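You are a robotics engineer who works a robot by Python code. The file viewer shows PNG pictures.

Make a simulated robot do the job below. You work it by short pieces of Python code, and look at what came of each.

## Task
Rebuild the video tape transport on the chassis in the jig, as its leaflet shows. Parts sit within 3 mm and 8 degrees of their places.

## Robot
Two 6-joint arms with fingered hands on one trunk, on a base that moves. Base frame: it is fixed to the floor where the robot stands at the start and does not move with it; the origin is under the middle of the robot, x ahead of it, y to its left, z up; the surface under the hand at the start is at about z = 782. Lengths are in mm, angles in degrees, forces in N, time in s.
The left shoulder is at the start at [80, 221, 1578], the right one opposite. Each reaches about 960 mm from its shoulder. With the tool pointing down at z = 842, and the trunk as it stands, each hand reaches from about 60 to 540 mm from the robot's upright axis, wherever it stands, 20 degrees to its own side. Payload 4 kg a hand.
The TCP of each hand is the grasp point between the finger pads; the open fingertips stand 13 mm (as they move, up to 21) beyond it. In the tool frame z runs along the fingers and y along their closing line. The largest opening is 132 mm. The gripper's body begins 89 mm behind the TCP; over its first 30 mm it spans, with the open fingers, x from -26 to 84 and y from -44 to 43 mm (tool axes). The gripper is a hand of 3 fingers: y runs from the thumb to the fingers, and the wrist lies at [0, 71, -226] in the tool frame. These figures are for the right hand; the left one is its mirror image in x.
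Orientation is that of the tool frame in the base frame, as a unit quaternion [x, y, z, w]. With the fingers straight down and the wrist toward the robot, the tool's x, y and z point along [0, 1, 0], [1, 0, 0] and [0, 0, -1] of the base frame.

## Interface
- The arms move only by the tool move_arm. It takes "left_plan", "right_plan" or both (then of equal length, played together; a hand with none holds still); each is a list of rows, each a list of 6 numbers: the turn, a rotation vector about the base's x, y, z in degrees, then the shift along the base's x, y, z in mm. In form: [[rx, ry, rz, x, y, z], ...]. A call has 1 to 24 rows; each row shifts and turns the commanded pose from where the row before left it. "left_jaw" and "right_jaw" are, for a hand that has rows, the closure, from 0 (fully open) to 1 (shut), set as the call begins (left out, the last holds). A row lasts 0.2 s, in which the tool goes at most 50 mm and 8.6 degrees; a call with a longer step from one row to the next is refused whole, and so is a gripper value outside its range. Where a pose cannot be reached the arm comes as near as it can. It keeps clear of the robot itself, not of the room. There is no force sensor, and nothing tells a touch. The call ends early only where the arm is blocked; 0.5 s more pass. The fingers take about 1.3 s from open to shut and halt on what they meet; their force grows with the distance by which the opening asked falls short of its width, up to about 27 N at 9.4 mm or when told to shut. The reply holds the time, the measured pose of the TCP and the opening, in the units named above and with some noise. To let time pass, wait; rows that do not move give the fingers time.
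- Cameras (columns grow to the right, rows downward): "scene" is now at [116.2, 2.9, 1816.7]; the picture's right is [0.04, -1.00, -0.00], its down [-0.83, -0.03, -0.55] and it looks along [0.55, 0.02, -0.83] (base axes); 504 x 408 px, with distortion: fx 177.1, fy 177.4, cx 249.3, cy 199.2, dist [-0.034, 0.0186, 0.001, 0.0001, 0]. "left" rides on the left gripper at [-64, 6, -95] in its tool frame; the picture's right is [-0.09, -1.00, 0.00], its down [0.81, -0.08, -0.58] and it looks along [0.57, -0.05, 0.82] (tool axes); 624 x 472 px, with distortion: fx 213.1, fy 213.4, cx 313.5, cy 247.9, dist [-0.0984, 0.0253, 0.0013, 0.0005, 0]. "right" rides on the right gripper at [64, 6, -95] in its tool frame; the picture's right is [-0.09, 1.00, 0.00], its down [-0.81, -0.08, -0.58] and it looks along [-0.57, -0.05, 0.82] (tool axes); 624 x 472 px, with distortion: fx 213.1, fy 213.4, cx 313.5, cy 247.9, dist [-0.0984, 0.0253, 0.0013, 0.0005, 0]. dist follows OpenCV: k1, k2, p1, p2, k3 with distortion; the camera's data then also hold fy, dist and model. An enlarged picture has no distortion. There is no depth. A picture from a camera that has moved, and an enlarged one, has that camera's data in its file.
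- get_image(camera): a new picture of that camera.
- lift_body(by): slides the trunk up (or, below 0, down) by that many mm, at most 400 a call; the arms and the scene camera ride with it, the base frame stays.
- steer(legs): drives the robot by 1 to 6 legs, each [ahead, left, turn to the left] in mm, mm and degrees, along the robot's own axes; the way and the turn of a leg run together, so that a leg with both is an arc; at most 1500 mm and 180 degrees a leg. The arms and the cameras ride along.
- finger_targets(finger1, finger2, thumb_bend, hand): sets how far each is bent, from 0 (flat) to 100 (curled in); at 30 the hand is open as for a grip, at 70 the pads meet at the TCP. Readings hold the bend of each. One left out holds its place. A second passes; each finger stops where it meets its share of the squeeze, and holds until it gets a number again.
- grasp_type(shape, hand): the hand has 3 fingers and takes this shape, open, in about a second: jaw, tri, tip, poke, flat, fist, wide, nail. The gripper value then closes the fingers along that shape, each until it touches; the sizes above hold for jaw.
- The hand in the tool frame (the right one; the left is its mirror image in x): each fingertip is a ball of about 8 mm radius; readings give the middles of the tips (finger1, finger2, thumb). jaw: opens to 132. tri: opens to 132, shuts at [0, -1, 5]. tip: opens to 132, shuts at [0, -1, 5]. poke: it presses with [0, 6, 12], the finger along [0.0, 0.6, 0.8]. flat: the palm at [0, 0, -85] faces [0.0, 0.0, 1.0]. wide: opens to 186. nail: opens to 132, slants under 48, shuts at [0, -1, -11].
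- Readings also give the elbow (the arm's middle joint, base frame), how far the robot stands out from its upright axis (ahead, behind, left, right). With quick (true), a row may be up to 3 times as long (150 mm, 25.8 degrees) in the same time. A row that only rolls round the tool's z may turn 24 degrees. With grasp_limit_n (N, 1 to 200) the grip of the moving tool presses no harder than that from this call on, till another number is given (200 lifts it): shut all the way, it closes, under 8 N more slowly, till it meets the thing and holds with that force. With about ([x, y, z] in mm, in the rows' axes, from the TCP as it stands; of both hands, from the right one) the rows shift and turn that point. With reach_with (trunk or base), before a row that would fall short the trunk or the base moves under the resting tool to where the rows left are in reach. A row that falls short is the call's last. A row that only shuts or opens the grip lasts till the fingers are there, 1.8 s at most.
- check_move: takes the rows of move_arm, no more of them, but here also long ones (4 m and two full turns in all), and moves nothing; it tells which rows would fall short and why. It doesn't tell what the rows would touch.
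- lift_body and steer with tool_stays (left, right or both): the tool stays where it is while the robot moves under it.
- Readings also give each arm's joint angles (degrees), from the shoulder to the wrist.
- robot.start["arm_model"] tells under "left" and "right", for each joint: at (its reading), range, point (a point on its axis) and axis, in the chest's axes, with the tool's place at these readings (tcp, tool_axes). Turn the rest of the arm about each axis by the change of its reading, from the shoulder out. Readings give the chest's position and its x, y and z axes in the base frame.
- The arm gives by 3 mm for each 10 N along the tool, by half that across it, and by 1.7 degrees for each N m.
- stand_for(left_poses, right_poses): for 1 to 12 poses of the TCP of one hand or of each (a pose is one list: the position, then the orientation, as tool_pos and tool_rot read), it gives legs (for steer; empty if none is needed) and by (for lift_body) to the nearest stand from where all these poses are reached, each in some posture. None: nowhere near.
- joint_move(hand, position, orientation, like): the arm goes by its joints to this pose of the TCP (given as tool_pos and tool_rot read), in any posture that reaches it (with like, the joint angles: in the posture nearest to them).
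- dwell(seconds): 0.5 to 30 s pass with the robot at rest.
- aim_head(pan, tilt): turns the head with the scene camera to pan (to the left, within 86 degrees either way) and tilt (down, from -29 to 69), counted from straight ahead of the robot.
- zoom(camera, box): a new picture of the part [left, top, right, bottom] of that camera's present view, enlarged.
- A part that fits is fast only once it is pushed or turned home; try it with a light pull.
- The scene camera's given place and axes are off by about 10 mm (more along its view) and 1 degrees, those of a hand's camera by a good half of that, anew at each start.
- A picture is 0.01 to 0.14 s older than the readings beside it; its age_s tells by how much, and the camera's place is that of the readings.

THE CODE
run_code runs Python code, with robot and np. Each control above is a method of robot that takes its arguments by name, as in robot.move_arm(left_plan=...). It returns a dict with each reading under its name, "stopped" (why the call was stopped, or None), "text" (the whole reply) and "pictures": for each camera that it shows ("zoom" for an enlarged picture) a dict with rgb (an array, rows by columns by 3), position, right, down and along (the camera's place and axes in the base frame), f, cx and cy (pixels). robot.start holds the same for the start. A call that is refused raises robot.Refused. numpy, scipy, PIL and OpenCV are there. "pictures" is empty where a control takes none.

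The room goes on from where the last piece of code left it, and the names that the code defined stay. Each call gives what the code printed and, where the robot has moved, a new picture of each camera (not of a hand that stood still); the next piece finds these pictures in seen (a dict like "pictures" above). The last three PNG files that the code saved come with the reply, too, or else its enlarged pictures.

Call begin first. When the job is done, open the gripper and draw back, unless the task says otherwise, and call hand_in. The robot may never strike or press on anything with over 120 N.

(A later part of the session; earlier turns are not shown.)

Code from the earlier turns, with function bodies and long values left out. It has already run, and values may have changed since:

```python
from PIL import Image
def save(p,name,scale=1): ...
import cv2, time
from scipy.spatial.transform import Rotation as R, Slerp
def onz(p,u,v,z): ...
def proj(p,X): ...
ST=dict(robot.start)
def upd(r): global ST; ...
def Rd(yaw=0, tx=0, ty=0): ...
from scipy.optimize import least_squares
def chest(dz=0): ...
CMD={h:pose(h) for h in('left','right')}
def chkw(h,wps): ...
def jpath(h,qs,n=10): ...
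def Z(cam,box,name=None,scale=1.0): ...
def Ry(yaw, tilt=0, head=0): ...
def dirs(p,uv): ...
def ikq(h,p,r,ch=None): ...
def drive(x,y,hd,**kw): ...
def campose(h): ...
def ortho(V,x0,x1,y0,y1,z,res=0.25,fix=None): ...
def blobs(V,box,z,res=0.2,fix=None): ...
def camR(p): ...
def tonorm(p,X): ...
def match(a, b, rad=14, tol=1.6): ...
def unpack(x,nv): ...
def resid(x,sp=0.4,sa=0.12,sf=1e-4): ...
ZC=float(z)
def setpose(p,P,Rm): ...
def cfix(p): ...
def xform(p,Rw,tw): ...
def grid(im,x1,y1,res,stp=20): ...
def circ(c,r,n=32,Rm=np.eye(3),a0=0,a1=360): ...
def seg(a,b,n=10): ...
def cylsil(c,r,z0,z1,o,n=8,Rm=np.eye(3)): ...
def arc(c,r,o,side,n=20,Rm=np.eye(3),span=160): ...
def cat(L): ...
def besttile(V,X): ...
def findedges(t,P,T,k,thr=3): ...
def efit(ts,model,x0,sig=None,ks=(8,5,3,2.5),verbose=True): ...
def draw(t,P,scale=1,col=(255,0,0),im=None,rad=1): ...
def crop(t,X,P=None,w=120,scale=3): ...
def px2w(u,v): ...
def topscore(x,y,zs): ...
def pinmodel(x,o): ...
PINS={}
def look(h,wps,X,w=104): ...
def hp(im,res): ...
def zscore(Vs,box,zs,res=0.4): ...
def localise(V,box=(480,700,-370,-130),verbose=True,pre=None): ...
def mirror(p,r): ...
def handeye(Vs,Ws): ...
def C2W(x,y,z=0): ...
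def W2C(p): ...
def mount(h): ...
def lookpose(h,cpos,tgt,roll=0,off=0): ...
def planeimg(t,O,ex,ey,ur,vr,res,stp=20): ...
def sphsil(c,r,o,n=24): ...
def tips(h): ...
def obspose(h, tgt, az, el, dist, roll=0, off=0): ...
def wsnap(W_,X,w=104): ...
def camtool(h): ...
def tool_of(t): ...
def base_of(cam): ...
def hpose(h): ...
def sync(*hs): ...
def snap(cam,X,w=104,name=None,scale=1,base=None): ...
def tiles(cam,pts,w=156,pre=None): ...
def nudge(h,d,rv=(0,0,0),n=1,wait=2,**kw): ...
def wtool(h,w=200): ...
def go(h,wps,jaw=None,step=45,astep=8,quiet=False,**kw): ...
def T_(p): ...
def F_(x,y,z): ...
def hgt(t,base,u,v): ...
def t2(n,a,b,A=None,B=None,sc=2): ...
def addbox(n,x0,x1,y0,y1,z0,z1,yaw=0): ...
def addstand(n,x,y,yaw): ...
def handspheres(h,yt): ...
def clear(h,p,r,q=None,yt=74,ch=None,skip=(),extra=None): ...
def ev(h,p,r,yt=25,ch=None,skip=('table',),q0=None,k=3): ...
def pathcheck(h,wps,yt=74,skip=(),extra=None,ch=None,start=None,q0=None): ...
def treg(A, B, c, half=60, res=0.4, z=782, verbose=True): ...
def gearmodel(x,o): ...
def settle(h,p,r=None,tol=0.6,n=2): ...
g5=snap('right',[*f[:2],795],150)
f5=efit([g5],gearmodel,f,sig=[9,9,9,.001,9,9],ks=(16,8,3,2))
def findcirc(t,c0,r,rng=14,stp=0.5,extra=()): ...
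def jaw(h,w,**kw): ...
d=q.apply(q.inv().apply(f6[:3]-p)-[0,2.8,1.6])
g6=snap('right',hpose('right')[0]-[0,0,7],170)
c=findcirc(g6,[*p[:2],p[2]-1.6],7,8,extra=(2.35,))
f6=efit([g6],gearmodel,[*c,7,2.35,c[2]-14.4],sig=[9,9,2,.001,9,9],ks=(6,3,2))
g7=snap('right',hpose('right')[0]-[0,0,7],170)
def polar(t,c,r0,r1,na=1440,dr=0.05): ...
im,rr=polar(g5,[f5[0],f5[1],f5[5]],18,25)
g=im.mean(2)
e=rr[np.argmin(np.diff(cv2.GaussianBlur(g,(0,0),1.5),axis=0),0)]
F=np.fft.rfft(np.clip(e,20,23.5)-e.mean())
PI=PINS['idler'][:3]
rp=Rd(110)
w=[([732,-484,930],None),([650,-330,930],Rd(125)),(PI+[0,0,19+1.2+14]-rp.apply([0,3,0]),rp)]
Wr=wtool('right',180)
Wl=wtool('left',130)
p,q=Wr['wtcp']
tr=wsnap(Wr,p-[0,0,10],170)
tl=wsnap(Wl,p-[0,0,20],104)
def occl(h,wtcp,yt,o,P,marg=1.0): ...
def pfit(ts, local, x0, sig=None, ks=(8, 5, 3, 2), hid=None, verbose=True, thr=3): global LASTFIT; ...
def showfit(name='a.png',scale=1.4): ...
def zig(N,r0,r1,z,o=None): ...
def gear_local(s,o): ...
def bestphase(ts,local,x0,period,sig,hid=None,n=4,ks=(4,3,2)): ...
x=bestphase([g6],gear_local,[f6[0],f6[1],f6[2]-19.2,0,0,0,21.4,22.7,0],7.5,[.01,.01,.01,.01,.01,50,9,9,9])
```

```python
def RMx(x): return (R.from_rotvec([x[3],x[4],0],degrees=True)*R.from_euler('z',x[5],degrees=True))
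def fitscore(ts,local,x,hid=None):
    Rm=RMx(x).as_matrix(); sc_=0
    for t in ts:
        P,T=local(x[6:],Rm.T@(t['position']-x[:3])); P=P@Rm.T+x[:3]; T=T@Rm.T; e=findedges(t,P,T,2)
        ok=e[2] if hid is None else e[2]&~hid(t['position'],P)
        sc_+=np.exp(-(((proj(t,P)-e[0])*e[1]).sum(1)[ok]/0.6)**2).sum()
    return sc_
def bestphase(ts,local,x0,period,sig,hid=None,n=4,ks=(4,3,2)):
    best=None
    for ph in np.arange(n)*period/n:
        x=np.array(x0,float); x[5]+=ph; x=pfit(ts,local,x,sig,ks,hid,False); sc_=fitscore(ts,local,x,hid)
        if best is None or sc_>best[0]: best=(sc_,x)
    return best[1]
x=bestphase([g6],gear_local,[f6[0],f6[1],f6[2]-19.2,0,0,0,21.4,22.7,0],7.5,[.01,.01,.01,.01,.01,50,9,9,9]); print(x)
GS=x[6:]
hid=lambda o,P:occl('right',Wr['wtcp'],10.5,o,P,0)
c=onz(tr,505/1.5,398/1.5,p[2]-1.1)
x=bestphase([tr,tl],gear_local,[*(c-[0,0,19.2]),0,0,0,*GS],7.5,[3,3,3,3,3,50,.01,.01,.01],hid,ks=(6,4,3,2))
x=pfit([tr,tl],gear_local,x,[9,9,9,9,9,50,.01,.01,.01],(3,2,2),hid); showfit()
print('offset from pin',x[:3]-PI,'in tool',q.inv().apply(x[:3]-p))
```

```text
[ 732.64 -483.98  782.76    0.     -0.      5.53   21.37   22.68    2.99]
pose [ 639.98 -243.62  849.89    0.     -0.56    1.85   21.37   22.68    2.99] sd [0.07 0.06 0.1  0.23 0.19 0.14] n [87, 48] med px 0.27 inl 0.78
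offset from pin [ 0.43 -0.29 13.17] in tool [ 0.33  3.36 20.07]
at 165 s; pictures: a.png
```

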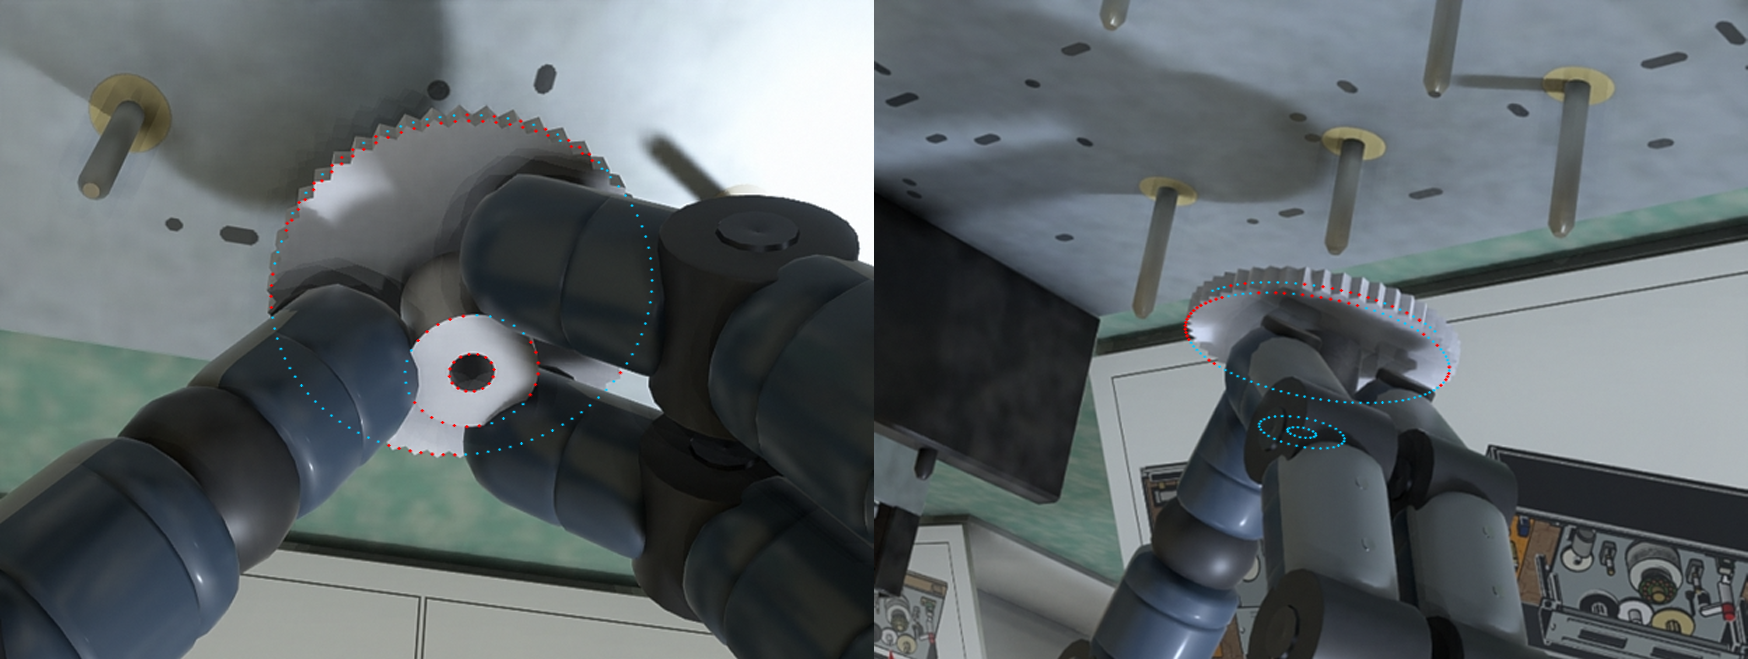

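```python
GS=np.array([21.37,22.68,0.0])
x=bestphase([tr,tl],gear_local,[*x[:6],*GS],7.5,[3,3,3,3,3,50,.01,.01,.01],hid,ks=(5,3,2))
x=pfit([tr,tl],gear_local,x,[9,9,9,9,9,50,1,1,1],(3,2,2),hid)
print('offset from pin',x[:3]-PI,'in tool',q.inv().apply(x[:3]-p))
t,P,ok=LASTFIT[1]; Image.fromarray(crop(t,x[:3],np.vstack([P,pinmodel(PINS['idler'],t['position'])[0]]),260,4)).save('a.png')
```

```text
pose [ 640.51 -243.41  848.97   -0.1    -0.59    1.78   21.54   22.84    1.16] sd [0.04 0.05 0.06 0.15 0.17 0.12] n [99, 83] med px 0.16 inl 0.93
offset from pin [ 0.96 -0.08 12.25] in tool [-0.24  3.37 20.99]
at 165 s; pictures: a.png
```

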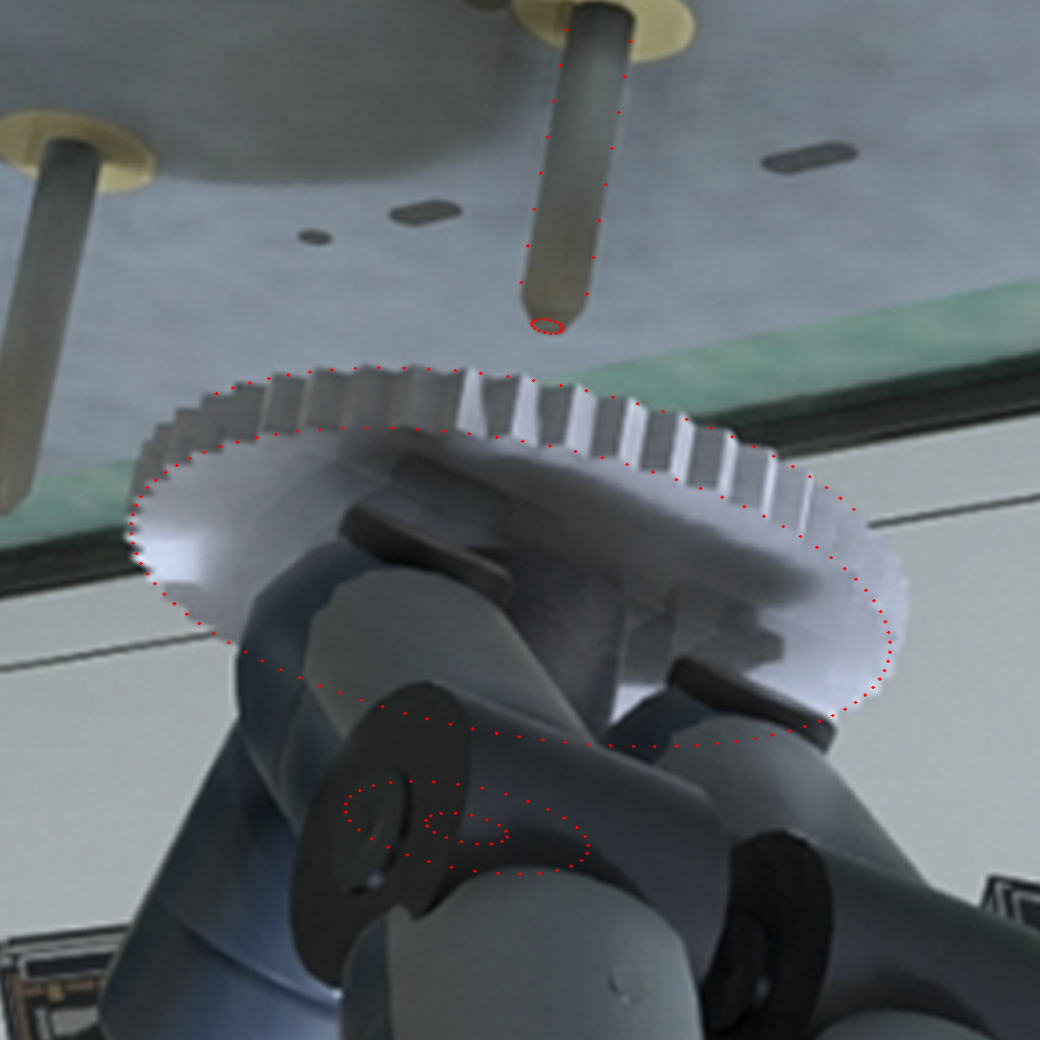

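```python
def servo(h,pt,tgt,tol=0.3,n=5,rt=None,w=180,ztol=0.7,gain=1.0):
    # pt: point in tool frame; tgt: chassis-map position; rt: wanted tool rotation in the map frame
    for i in range(n+1):
        W_=wtool(h,w); p,q=W_['wtcp']; e=np.array(tgt)-(p+q.apply(pt)); rv=np.zeros(3) if rt is None else (rt*q.inv()).as_rotvec(degrees=True)
        print(' servo err',e,'rot',rv,'marks',W_['n'])
        if (np.hypot(*e[:2])<tol and abs(e[2])<ztol and np.abs(rv).max()<0.35) or i==n: break
        if np.abs(rv).max()<0.2: rv=np.zeros(3)
        d=np.array(tgt)-(R.from_rotvec(rv,degrees=True)*q).apply(pt)-p; Rw=W_['T'][0]
        nudge(h,Rw.T@d*(gain if np.linalg.norm(d)<1.5 else 1),Rw.T@rv,n=max(1,int(np.ceil(np.linalg.norm(d)/6)),int(np.ceil(np.linalg.norm(rv)/4))))
    return W_
gb=x[:3]+RMx(x).apply([0,0,1.16]); PT=q.inv().apply(gb-p)
RT=R.from_rotvec([-x[3],-x[4],0],degrees=True)*q
W_=servo('right',PT,PI+[0,0,2],rt=RT)
tl=wsnap(Wl,PI,104); save(tl,'a.png',1.5)
```

```text
servo err [ -0.95   0.08 -11.41] rot [0.1  0.58 0.  ] marks 20
 servo err [-0.28  0.38  0.82] rot [ 0.18 -0.02 -0.01] marks 21
 servo err [ 0.18 -0.2  -0.46] rot [ 0.19 -0.04 -0.02] marks 20
at 168 s; pictures: scene, right, a.png
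```

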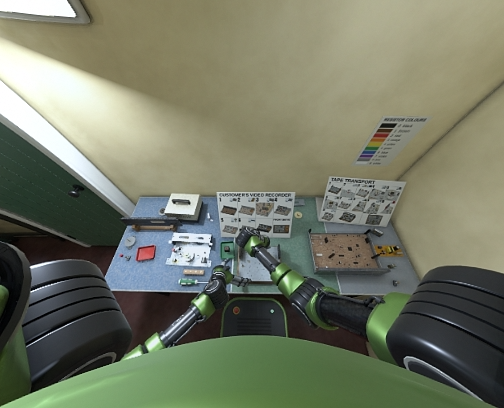

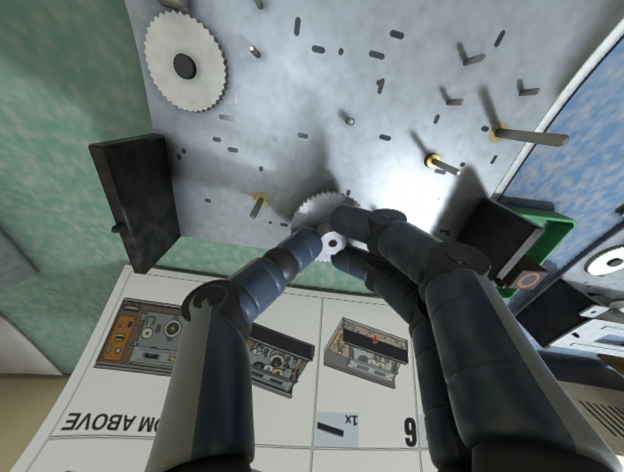

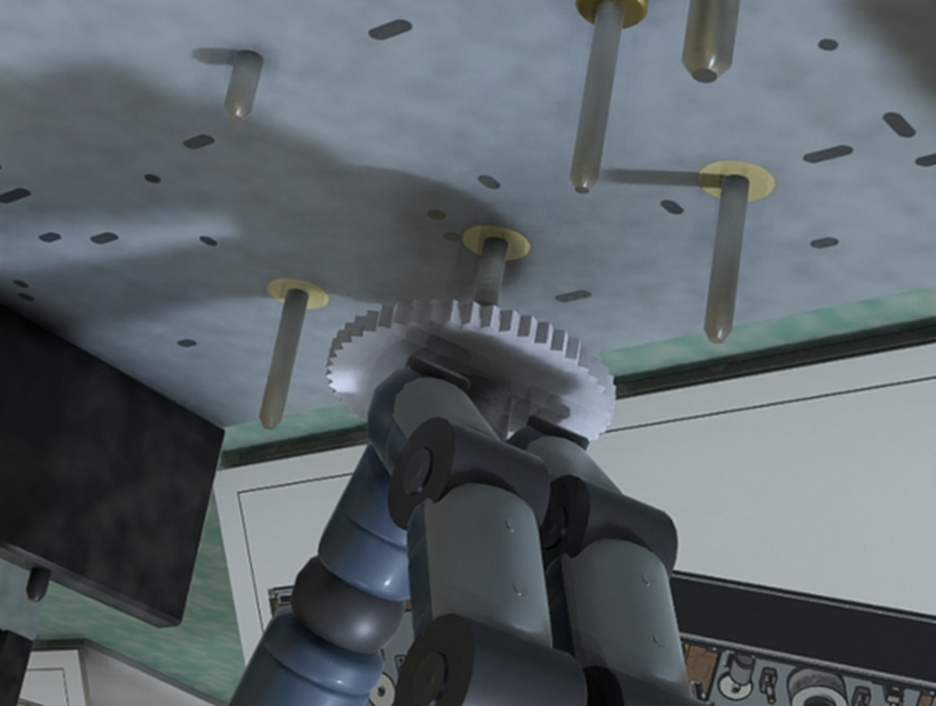

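```python
def gearcheck(x0):
    W_=wtool('right',180); p,q=W_['wtcp']; tr=wsnap(W_,p-[0,0,10],170); b=p+q.apply(PT)
    hid=lambda o,P:occl('right',W_['wtcp'],10.5,o,P,0)
    x=pfit([tr],gear_local,[*(b-[0,0,1.16]),0,0,x0[5],*x0[6:]],[2,2,1,3,3,9,.01,.01,.01],(5,3,2),hid,False)
    print('hand says',b-[PI[0],PI[1],ZC],'gear fit',x[:3]+[0,0,1.16]-[PI[0],PI[1],ZC],x[3:5],ST['right_fingertips']); return x,tr
for dz in (-6,-7,-7):
    nudge('right',np.array([0,0,dz*1.]),n=3); x,tr=gearcheck(x)
save(tr,'a.png',1.5); save(wsnap(Wl,PI,104),'b.png',1.5)
```

```text
hand says [-0.81 -0.15 17.11] gear fit [-0.2  -0.41 17.21] [-1.03 -2.21] [[12.1, 10.7, 4.9], [-12.1, 10.5, 5.7], [0.0, -11.2, 4.7]]
hand says [-0.62 -0.18 10.73] gear fit [-0.13 -0.42 11.16] [-1.29 -1.63] [[12.1, 10.7, 4.9], [-12.1, 10.5, 5.7], [-0.2, -10.5, 3.6]]
hand says [0.07 0.1  3.23] gear fit [ 0.13 -0.26  3.63] [-1.53 -0.44] [[12.1, 10.7, 4.9], [-12.1, 10.5, 5.7], [-0.2, -10.5, 3.6]]
at 172 s; pictures: scene, right, a.png, b.png
```

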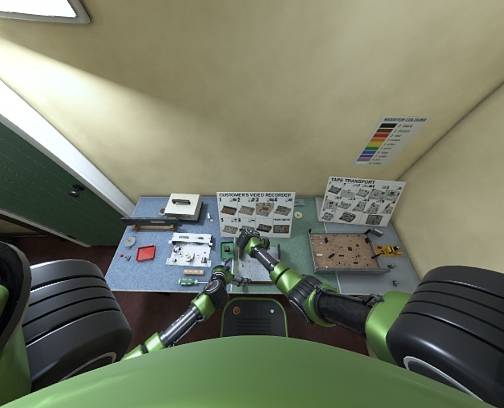

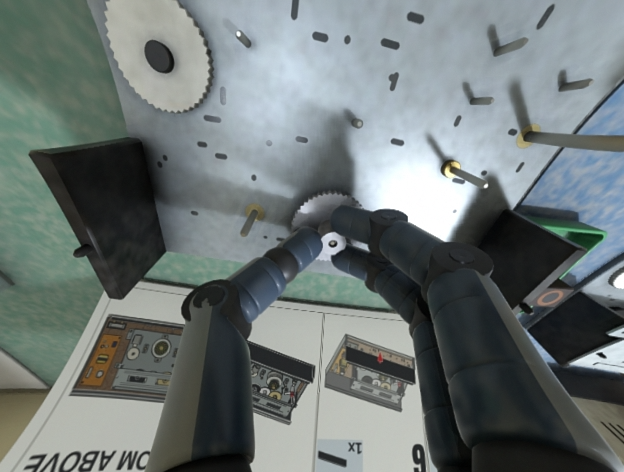

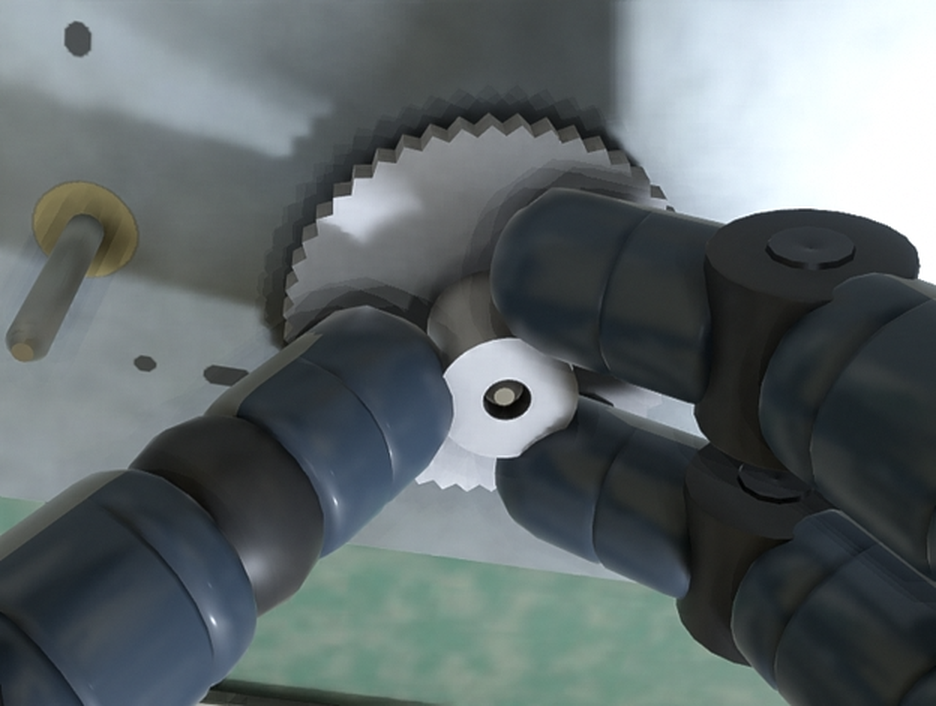

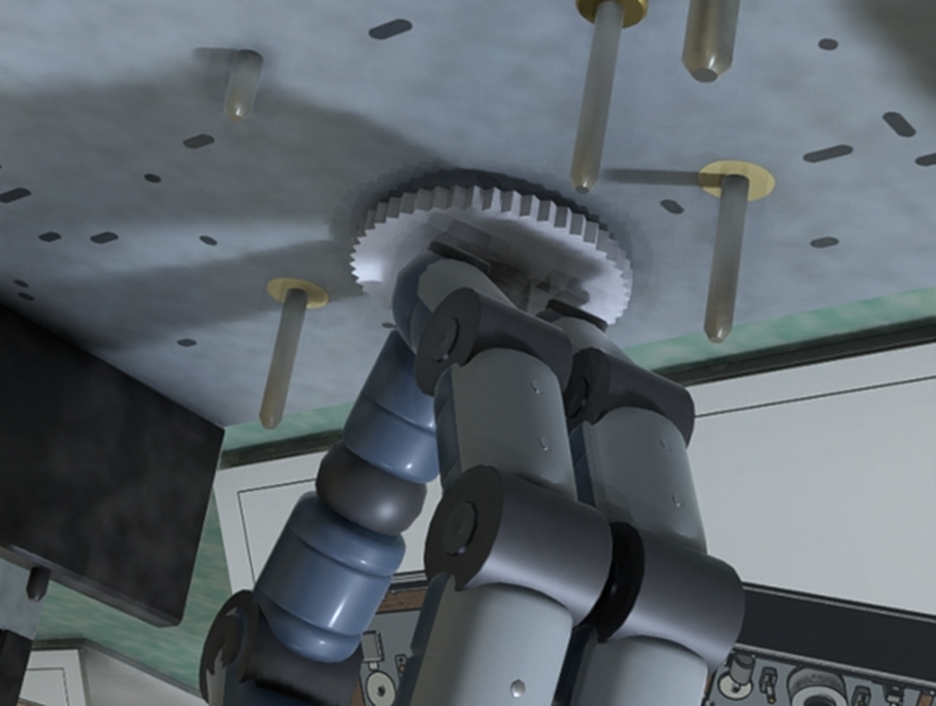

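```python
for dz in (-3.5,-3):
    nudge('right',np.array([0,0,dz*1.]),n=2); x,tr=gearcheck(x)
a=wsnap(Wl,C2W(0,0,5),104)
for dz in (3,3):
    nudge('right',np.array([0,0,dz*1.]),n=2); x,tr=gearcheck(x)
b=wsnap(Wl,C2W(0,0,5),104)
Image.fromarray(np.hstack([a['rgb'],b['rgb']])).save('a.png')
```

```text
hand says [-0.21  0.54 -0.  ] gear fit [-0.18  0.3   0.5 ] [-0.34 -0.14] [[12.1, 10.7, 4.9], [-12.1, 10.5, 5.7], [-0.2, -11.3, 3.5]]
hand says [-0.28  0.43 -1.81] gear fit [-0.38  0.36  0.01] [0.05 0.04] [[11.8, 10.7, 5.2], [-12.5, 9.6, 4.1], [-0.2, -9.5, 2.9]]
hand says [-0.71  0.34 -0.39] gear fit [-0.42  0.09  0.11] [-0.26 -0.18] [[11.8, 10.7, 5.2], [-12.7, 10.5, 5.4], [0.2, -11.1, 4.2]]
hand says [-0.58 -0.06  2.24] gear fit [-0.05 -0.44  2.71] [-1.81 -1.32] [[12.0, 11.3, 4.9], [-12.7, 10.5, 5.4], [0.1, -10.8, 3.8]]
at 176 s; pictures: scene, a.png
```

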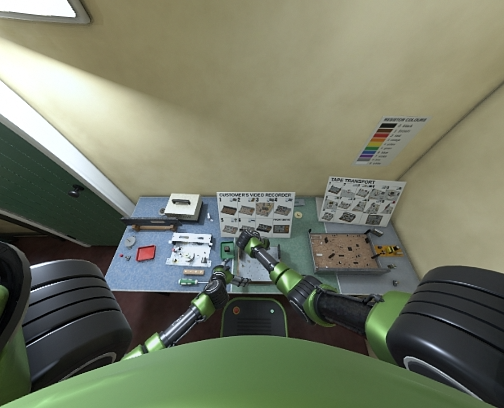

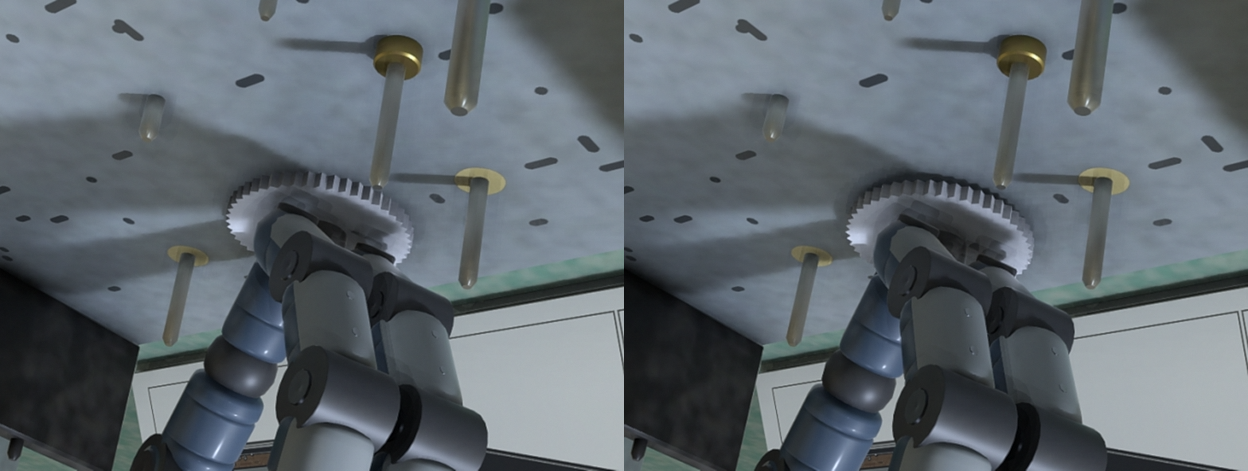

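```python
for dz in (-6,-4):
    nudge('right',np.array([0,0,dz*1.]),n=3); x,tr=gearcheck(x)
a=wsnap(Wl,C2W(0,0,5),104)
for dz in (6,3):
    nudge('right',np.array([0,0,dz*1.]),n=2); x,tr=gearcheck(x)
b=wsnap(Wl,C2W(0,0,5),104)
Image.fromarray(np.hstack([a['rgb'],b['rgb']])).save('a.png')
```

```text
hand says [-0.52  0.09 -1.78] gear fit [-0.41 -0.18  0.03] [0.01 0.09] [[11.8, 9.9, 5.1], [-12.6, 8.6, 5.0], [-0.4, -10.4, 4.0]]
hand says [-0.24 -0.05 -2.51] gear fit [-0.52 -0.79 -0.1 ] [-1.79  0.05] [[11.8, 9.9, 5.1], [-12.6, 8.6, 5.0], [-0.4, -9.8, 3.0]]
hand says [-0.44  0.23 -1.16] gear fit [-0.87 -0.23  1.  ] [-0.97  0.14] [[11.8, 9.9, 5.1], [-12.0, 9.8, 5.0], [0.0, -9.8, 4.7]]
hand says [-0.49  0.55  1.55] gear fit [-1.4  -0.43  4.39] [-1.12  0.4 ] [[11.4, 11.7, 5.0], [-12.0, 9.8, 5.0], [-0.2, -10.8, 2.7]]
at 182 s; pictures: scene, a.png
```

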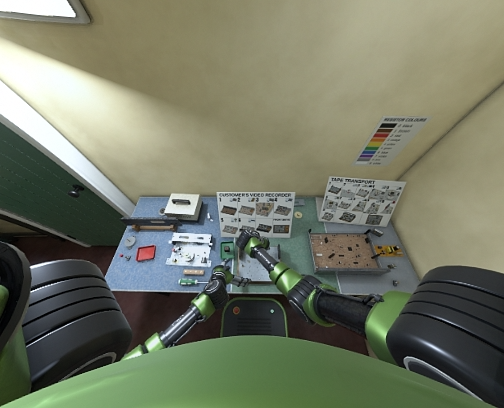

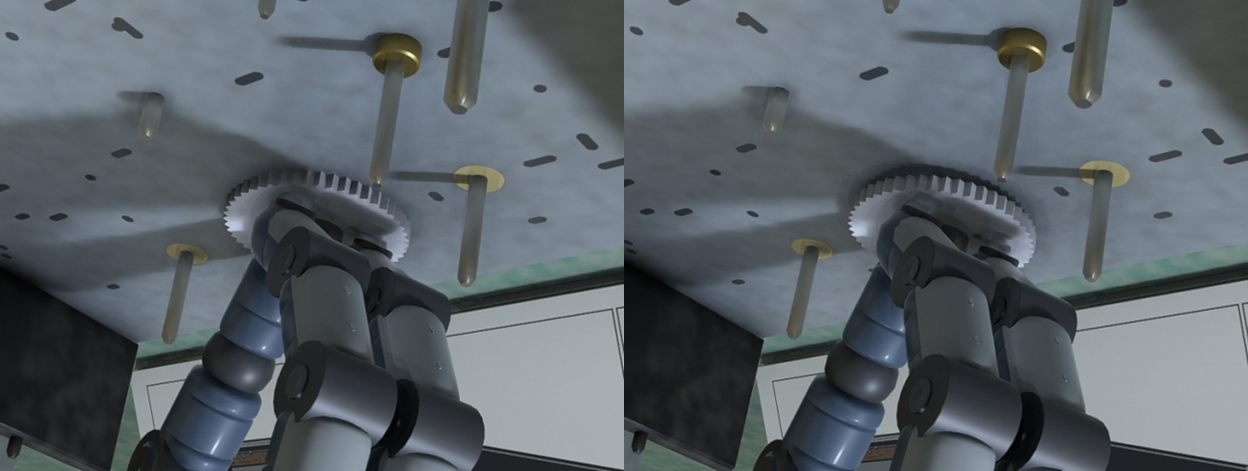

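```python
nudge('right',np.array([0,0,-3.3]),n=2); jaw('right',26); nudge('right',np.array([0,0,40.]),n=4)
Wr=wtool('right',180); tr=wsnap(Wr,C2W(0,0,10),150); Wl=wtool('left',130); tl=wsnap(Wl,C2W(0,0,5),104)
x=bestphase([tr,tl],gear_local,[PI[0],PI[1],ZC-1.16,0,0,0,*x[6:]],7.5,[3,3,3,3,3,50,.01,.01,.01],None,ks=(5,3,2)); x=pfit([tr,tl],gear_local,x,[9,9,9,9,9,50,.01,.01,.01],(2,2)); showfit()
print('gear vs seat',x[:3]+[0,0,1.16]-[PI[0],PI[1],ZC]); print(Wr['wtcp'][0]-Wr['tcp'][0],Wl['wtcp'][0]-Wl['tcp'][0])
```

```text
ask 26 w 25.6 [[12.3, 21.2, 5.0], [-11.9, 20.5, 5.1], [0.2, -22.0, 5.1]]
pose [ 639.24 -243.    814.35   -0.04    0.03    1.67   21.54   22.84    1.17] sd [0.03 0.03 0.04 0.11 0.1  0.08] n [153, 155] med px 0.15 inl 0.94
gear vs seat [-0.3   0.33 -0.1 ]
[-0.05  0.08 -1.66] [ 0.17 -0.03  0.74]
at 185 s; pictures: scene, right, a.png
```

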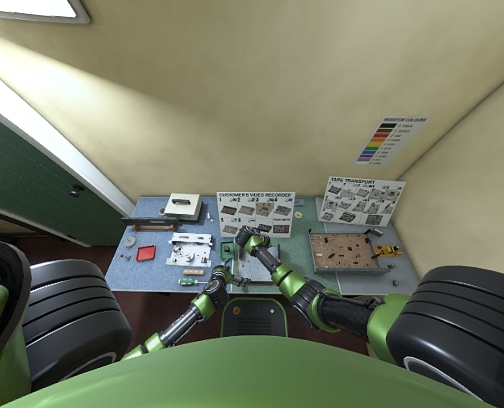

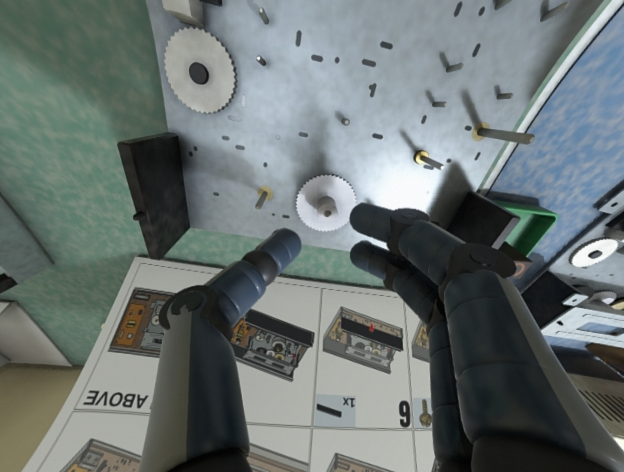

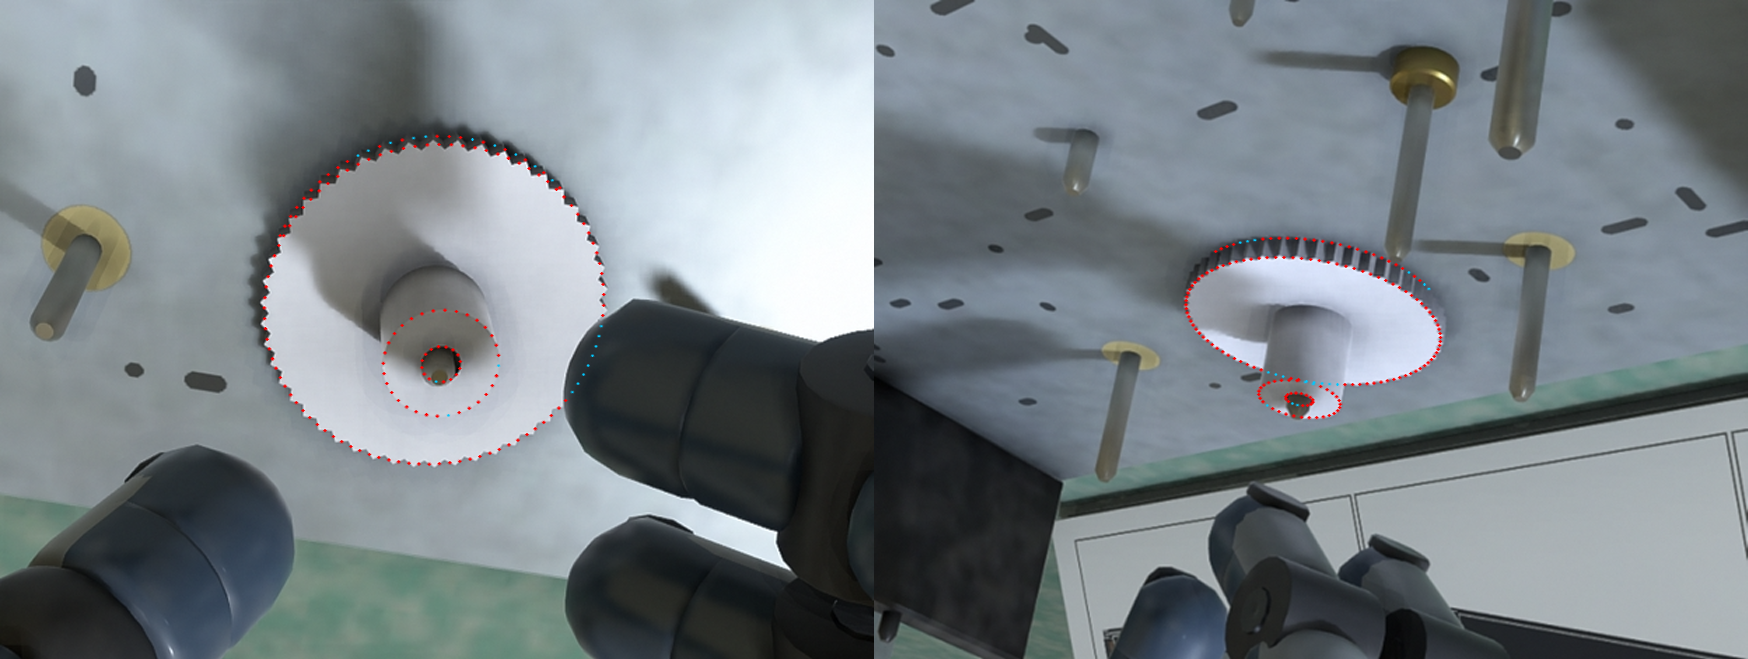

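```python
PB=np.array([921.4,-483.3])
for dz in (-100,-150,-200):
    for yaw in (94,130,150,164): print(dz,yaw,ev('right',[*PB,806],Rd(yaw),ch=chest(dz)))
```

```text
-100 94 None
-100 130 ([1, 38, 0, 26, -44, -48, -101], [(-27.4, 's1board', 'wrist'), (33.3, 's1base', 'finger'), (64.4, 'vcrpost', 'camera')])
-100 150 ([3, 32, 0, 38, -32, -39, -129], [(-4.8, 's1board', 'wrist'), (38.5, 's1base', 'finger'), (67.9, 's2board', 'camera')])
-100 164 ([4, 30, 0, 42, -18, -34, -153], [(10.9, 's1board', 'wrist'), (44.1, 's1base', 'finger'), (53.5, 's2board', 'camera')])
-150 94 ([-1, 47, 0, 20, -42, -73, -74], [(-42.4, 's1board', 'wrist'), (33.3, 's1base', 'finger'), (58.7, 's2board', 'finger')])
-150 130 ([1, 31, 0, 48, -37, -59, -113], [(-27.4, 's1board', 'wrist'), (33.3, 's1base', 'finger'), (64.4, 'vcrpost', 'camera')])
-150 150 ([3, 27, 0, 55, -26, -50, -138], [(-4.8, 's1board', 'wrist'), (38.5, 's1base', 'finger'), (67.9, 's2board', 'camera')])
-150 164 ([4, 26, 0, 57, -14, -45, -158], [(10.9, 's1board', 'wrist'), (44.1, 's1base', 'finger'), (53.5, 's2board', 'camera')])
-200 94 ([-1, 39, 0, 44, -40, -85, -85], [(-42.4, 's1board', 'wrist'), (33.3, 's1base', 'finger'), (58.7, 's2board', 'finger')])
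-200 130 ([1, 29, 0, 61, -34, -67, -120], [(-27.4, 's1board', 'wrist'), (33.3, 's1base', 'finger'), (64.4, 'vcrpost', 'camera')])
-200 150 ([3, 26, 0, 66, -23, -58, -142], [(-4.8, 's1board', 'wrist'), (38.5, 's1base', 'finger'), (67.9, 's2board', 'camera')])
-200 164 ([4, 25, 0, 68, -12, -54, -161], [(10.9, 's1board', 'wrist'), (44.1, 's1base', 'finger'), (53.5, 's2board', 'camera')])
at 185 s; pictures: none, as the robot has not moved
```

```python
def lift(by,**kw):
    r=upd(robot.lift_body(by=float(by),**kw)); sync(); print('chest',ST['chest position'],'L',CMD['left'][0],'R',CMD['right'][0]); return r
def Rt(yaw,ty=0,tx=0):
    # tool down with yaw, then leaned about its own y (closing) and x axes
    return Rd(yaw)*R.from_rotvec([tx,ty,0],degrees=True)
rg=Rt(167,-3); print(rg.apply([0,71,-226]), ev('right',[*PB,806],rg,ch=chest(-150)))
sync()
go('left',[([480,-60,1080],Ry(-115,20,-30))])
go('right',[([660,-300,980],Rd(120)),([720,-490,1060],Rd(150))])
lift(-150)
w=[([800,-495,900],rg),([PB[0],PB[1]-2,860],rg)]; print(pathcheck('right',w,30))
```

```text
[-71.84   4.45 225.69] ([6, 25, 0, 58, -7, -44, -165], [(24.8, 's1board', 'wrist'), (45.5, 's1base', 'finger'), (46.2, 's2board', 'camera')])
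left at [ 480.7   -61.41 1081.72] err [ 0.7  -1.41  1.72] [-0.32  0.1  -0.25] w 131.9 q [-40, -44, 0, 143, -41, -88, -74] t 187.3
right at [ 719.8  -490.63 1060.1 ] err [-0.2  -0.63  0.1 ] [0.11 0.   0.1 ] w 26.2 q [3, -6, 0, 116, -20, -75, -150] t 189.5
chest [229.9, -245.3, 1430.1] L [480.34 -62.73 933.22] R [ 718.65 -491.21  910.47]
[((47.9, 'vcrpost', 'finger'), 2), ((34.2, 's1board', 'palm'), 3)]
at 192 s; pictures: scene, right, left
```

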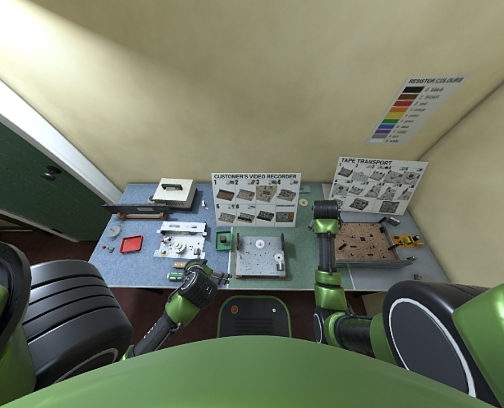

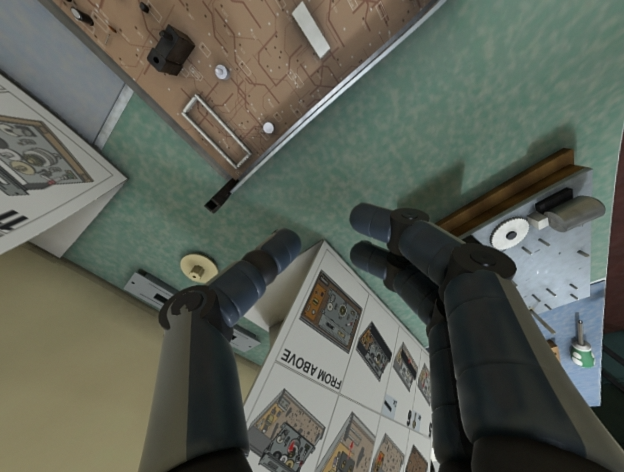

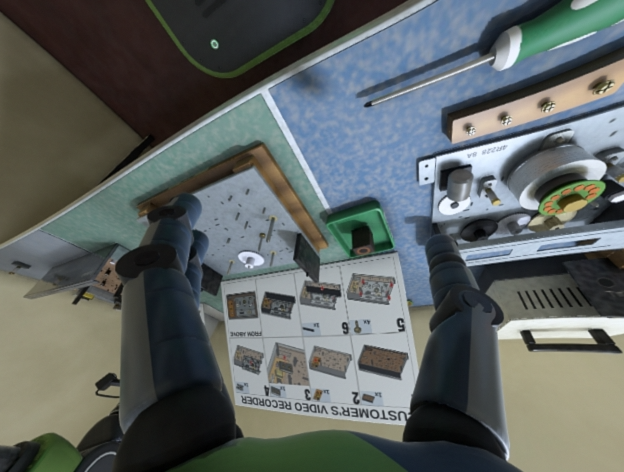

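```python
rg=Rt(165,-3)
go('right',[([820,-497,900],Rd(150))],jaw=1-38/132)
b1=snap('right',[*PB,795],104); save(b1,'a.png',1.5)
go('right',[([PB[0],PB[1]-2,860],rg)],step=25)
b2=snap('right',[*PB,795],130); save(b2,'b.png',1.5)
```

```text
right at [ 820.76 -495.33  898.82] err [ 0.76  1.67 -1.18] [ 0.12 -0.02  0.07] w 37.4 q [4, 9, 0, 98, -19, -71, -150] t 193.1
right at [ 921.59 -485.8   859.03] err [ 0.19 -0.5  -0.97] [-0.01  0.33 -0.17] w 37.5 q [6, 23, 0, 70, -8, -54, -164] t 194.7
at 195 s; pictures: scene, right, a.png, b.png
```

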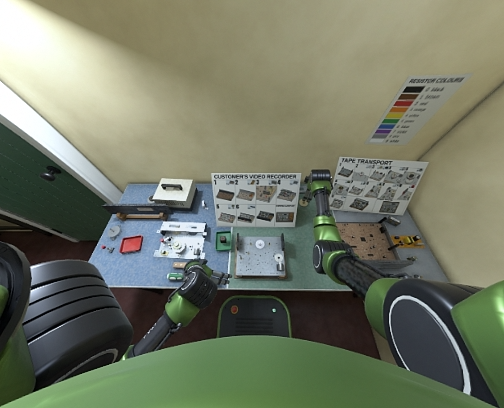

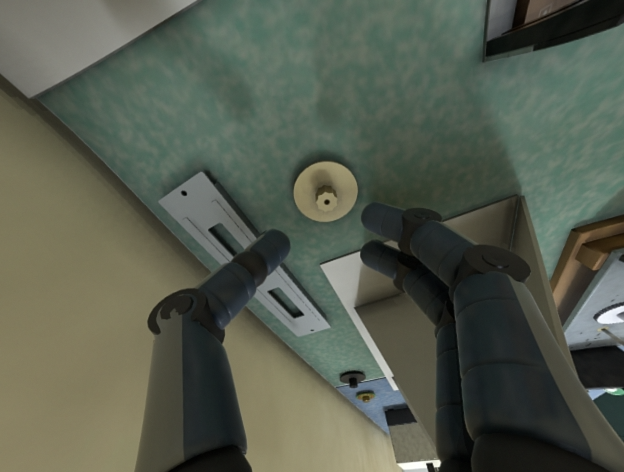

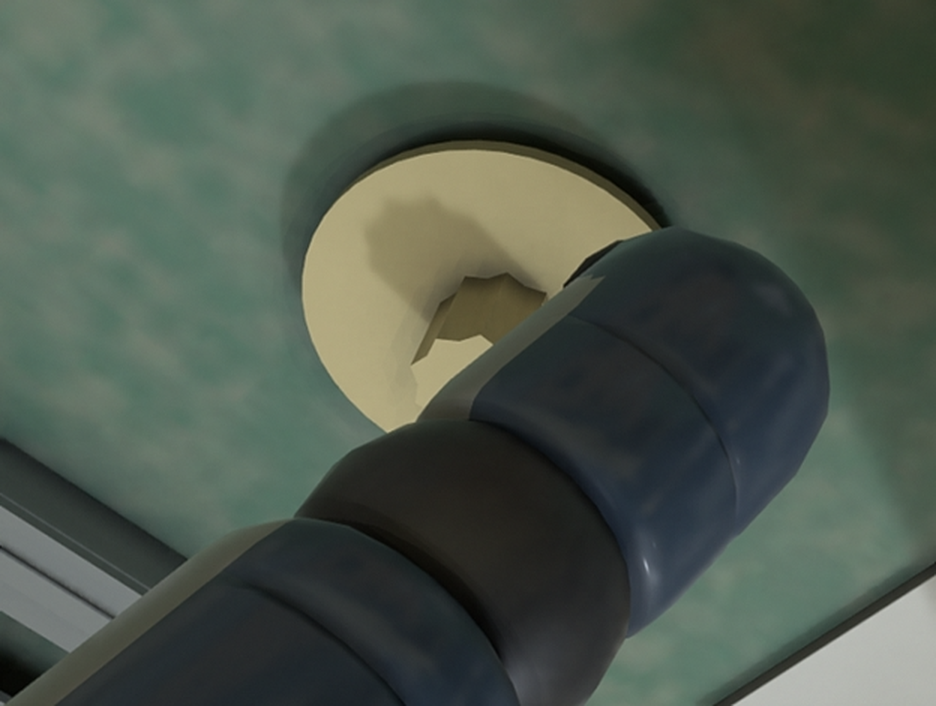

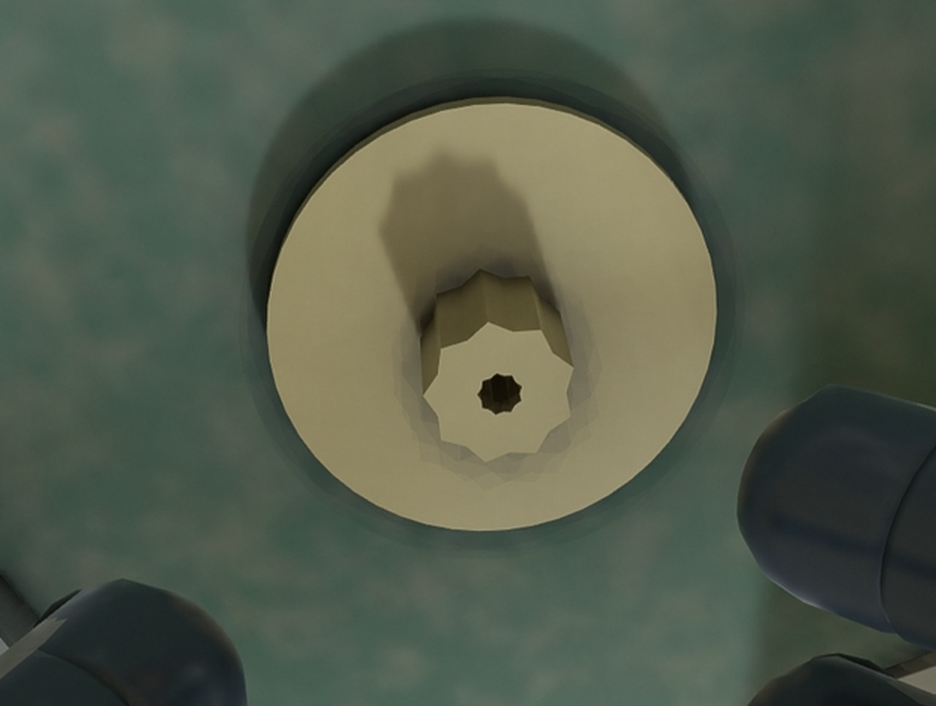

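```python
def zig2(N,r0,r1,z,n=2):
    a=np.arange(2*N+1)*np.pi/N; rr=np.where(np.arange(2*N+1)%2==0,r1,r0); V=np.c_[rr*np.cos(a),rr*np.sin(a),np.full(2*N+1,z)]
    T=V[1:]-V[:-1]; return cat([(V[:-1]+T*s,T/np.linalg.norm(T,axis=1,keepdims=True)) for s in np.linspace(0,1,n+2)[1:-1]])
def reel_local(s,o):
    # origin: bottom centre; s = hub top, hub r0, hub r1, disc top, disc r, disc underside
    Pb,Tb=zig2(9,s[1],s[2],s[3]); m=np.cos(np.arctan2(Pb[:,1],Pb[:,0])-np.arctan2(o[1],o[0]))>0.55
    return cat([zig2(9,s[1],s[2],s[0]),circ([0,0,s[3]],s[4],60),(Pb[m],Tb[m]),arc([0,0,s[5]],s[4],o,'near',14,span=100)])
c=onz(b2,499/1.5,393/1.5,805); tp=onz(b2,489/1.5,322/1.5,805); yaw0=np.degrees(np.arctan2(*(tp-c)[1::-1])); print(c,np.linalg.norm(tp-c),yaw0)
x=pfit([b2],reel_local,[c[0],c[1],782,0,0,yaw0,23,7,8.3,9,27,7],[5,5,.001,.001,.001,9,.001,9,9,9,9,.5],ks=(14,8,5,3,2)); showfit()
k1=snap('right',[1012,-420,795],230); save(k1,'b.png',1.6)
k2=snap('right',[975,-90,800],104); save(k2,'c.png',1.2)
```

```text
[ 918.18 -483.38  805.  ] 7.898077084127639 -100.84614881018584
pose [ 918.17 -483.31  782.      0.      0.    -99.47   23.      6.91    8.05    8.59   25.08    8.49] sd [0.02 0.04 0.   0.   0.   0.47] n [121] med px 0.06 inl 0.98
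at 195 s; pictures: a.png, b.png, c.png
```

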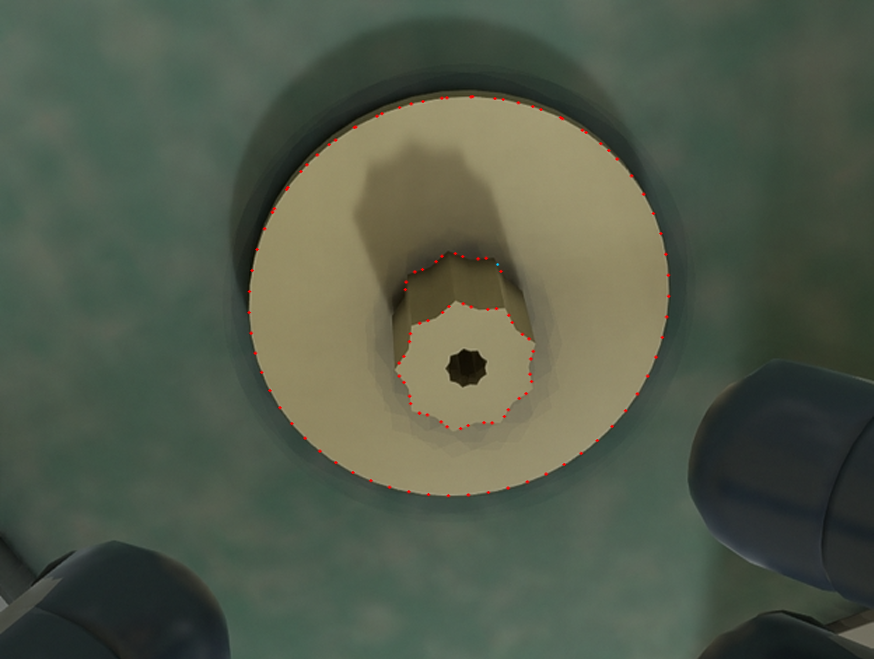

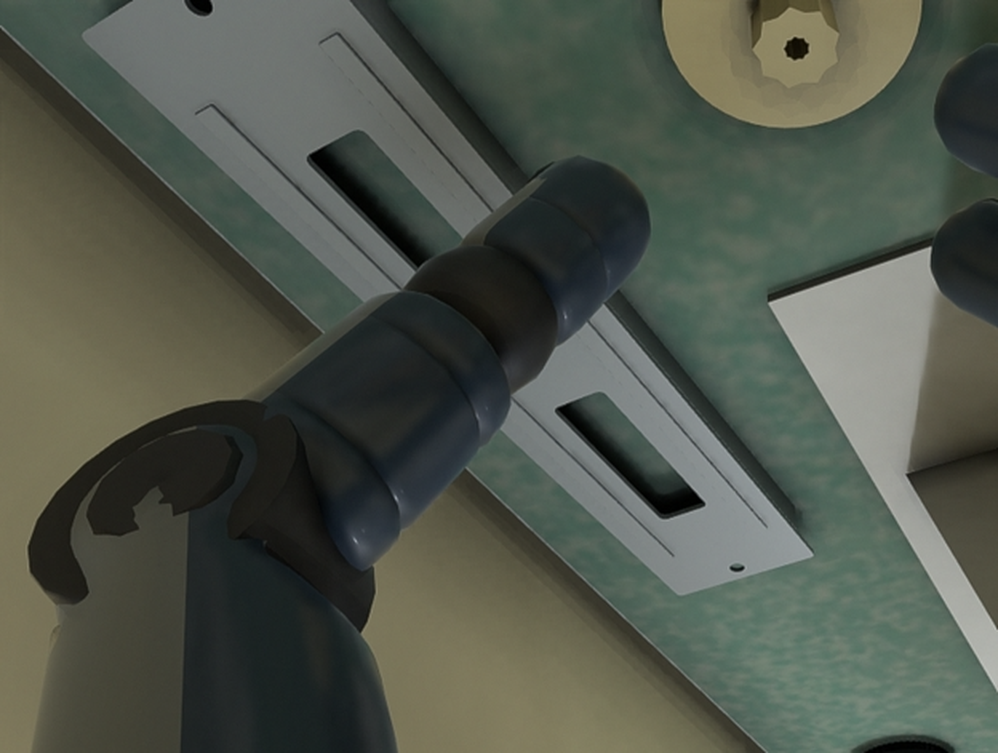

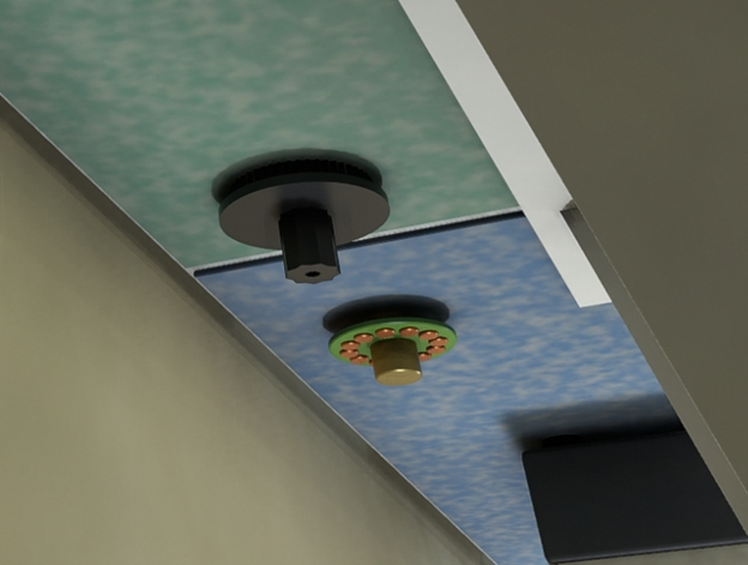

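```python
RS=x[6:].copy(); RS[5]=6.3
def refit(h,local,x,top,w=170,sig6=(5,5,.001,.001,.001,9),ks=(12,8,5,3,2),yt=None):
    t=snap(h,x[:3]+[0,0,top*0.6],w); p,q=tool_of(t)
    hid=None if yt is None else (lambda o,P:occl(h,(p,q),yt,o,P,0.5))
    x=pfit([t],local,x,list(sig6)+[1e-3]*(len(x)-6),ks,hid); pt=x[:3]+RMx(x).apply([0,0,top]); print(' top in tool',q.inv().apply(pt-p)); return x,p,q,pt
def approach(h,local,x,top,want,hs=(16,0),yt=26,**kw):
    for hh in hs:
        x,p,q,pt=refit(h,local,x,top,yt=yt,**kw); d=pt+[0,0,hh]-q.apply(want)-p
        if np.hypot(*d[:2])>2 and hh==0: nudge(h,np.r_[d[:2],0]); d[:2]=0
        nudge(h,d,n=max(1,int(np.ceil(np.linalg.norm(d)/7))))
    return refit(h,local,x,top,yt=yt,**kw)
xb=np.r_[x[:6],RS]
xb,p,q,pt=approach('right',reel_local,xb,23,[0,2.6,2.0],sig6=(5,5,1,.001,.001,9)); showfit()
```

```text
pose [ 918.18 -483.37  782.03    0.      0.    -99.42   23.      6.91    8.05    8.59   25.08    6.3 ] sd [0.03 0.07 0.17 0.   0.   0.62] n [119] med px 0.06 inl 0.94
 top in tool [ 1.28  3.63 54.03]
pose [ 919.35 -483.31  782.08   -0.      0.    -99.5    23.      6.91    8.05    8.59   25.08    6.3 ] sd [0.03 0.06 0.13 0.   0.   0.57] n [113] med px 0.15 inl 0.97
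 top in tool [ 2.46  2.16 18.24]
pose [ 919.47 -484.41  781.95   -0.      0.    -99.53   23.      6.91    8.05    8.59   25.08    6.3 ] sd [0.03 0.07 0.11 0.   0.   0.52] n [98] med px 0.13 inl 0.99
 top in tool [-0.28  2.17  2.46]
at 198 s; pictures: scene, right, a.png
```

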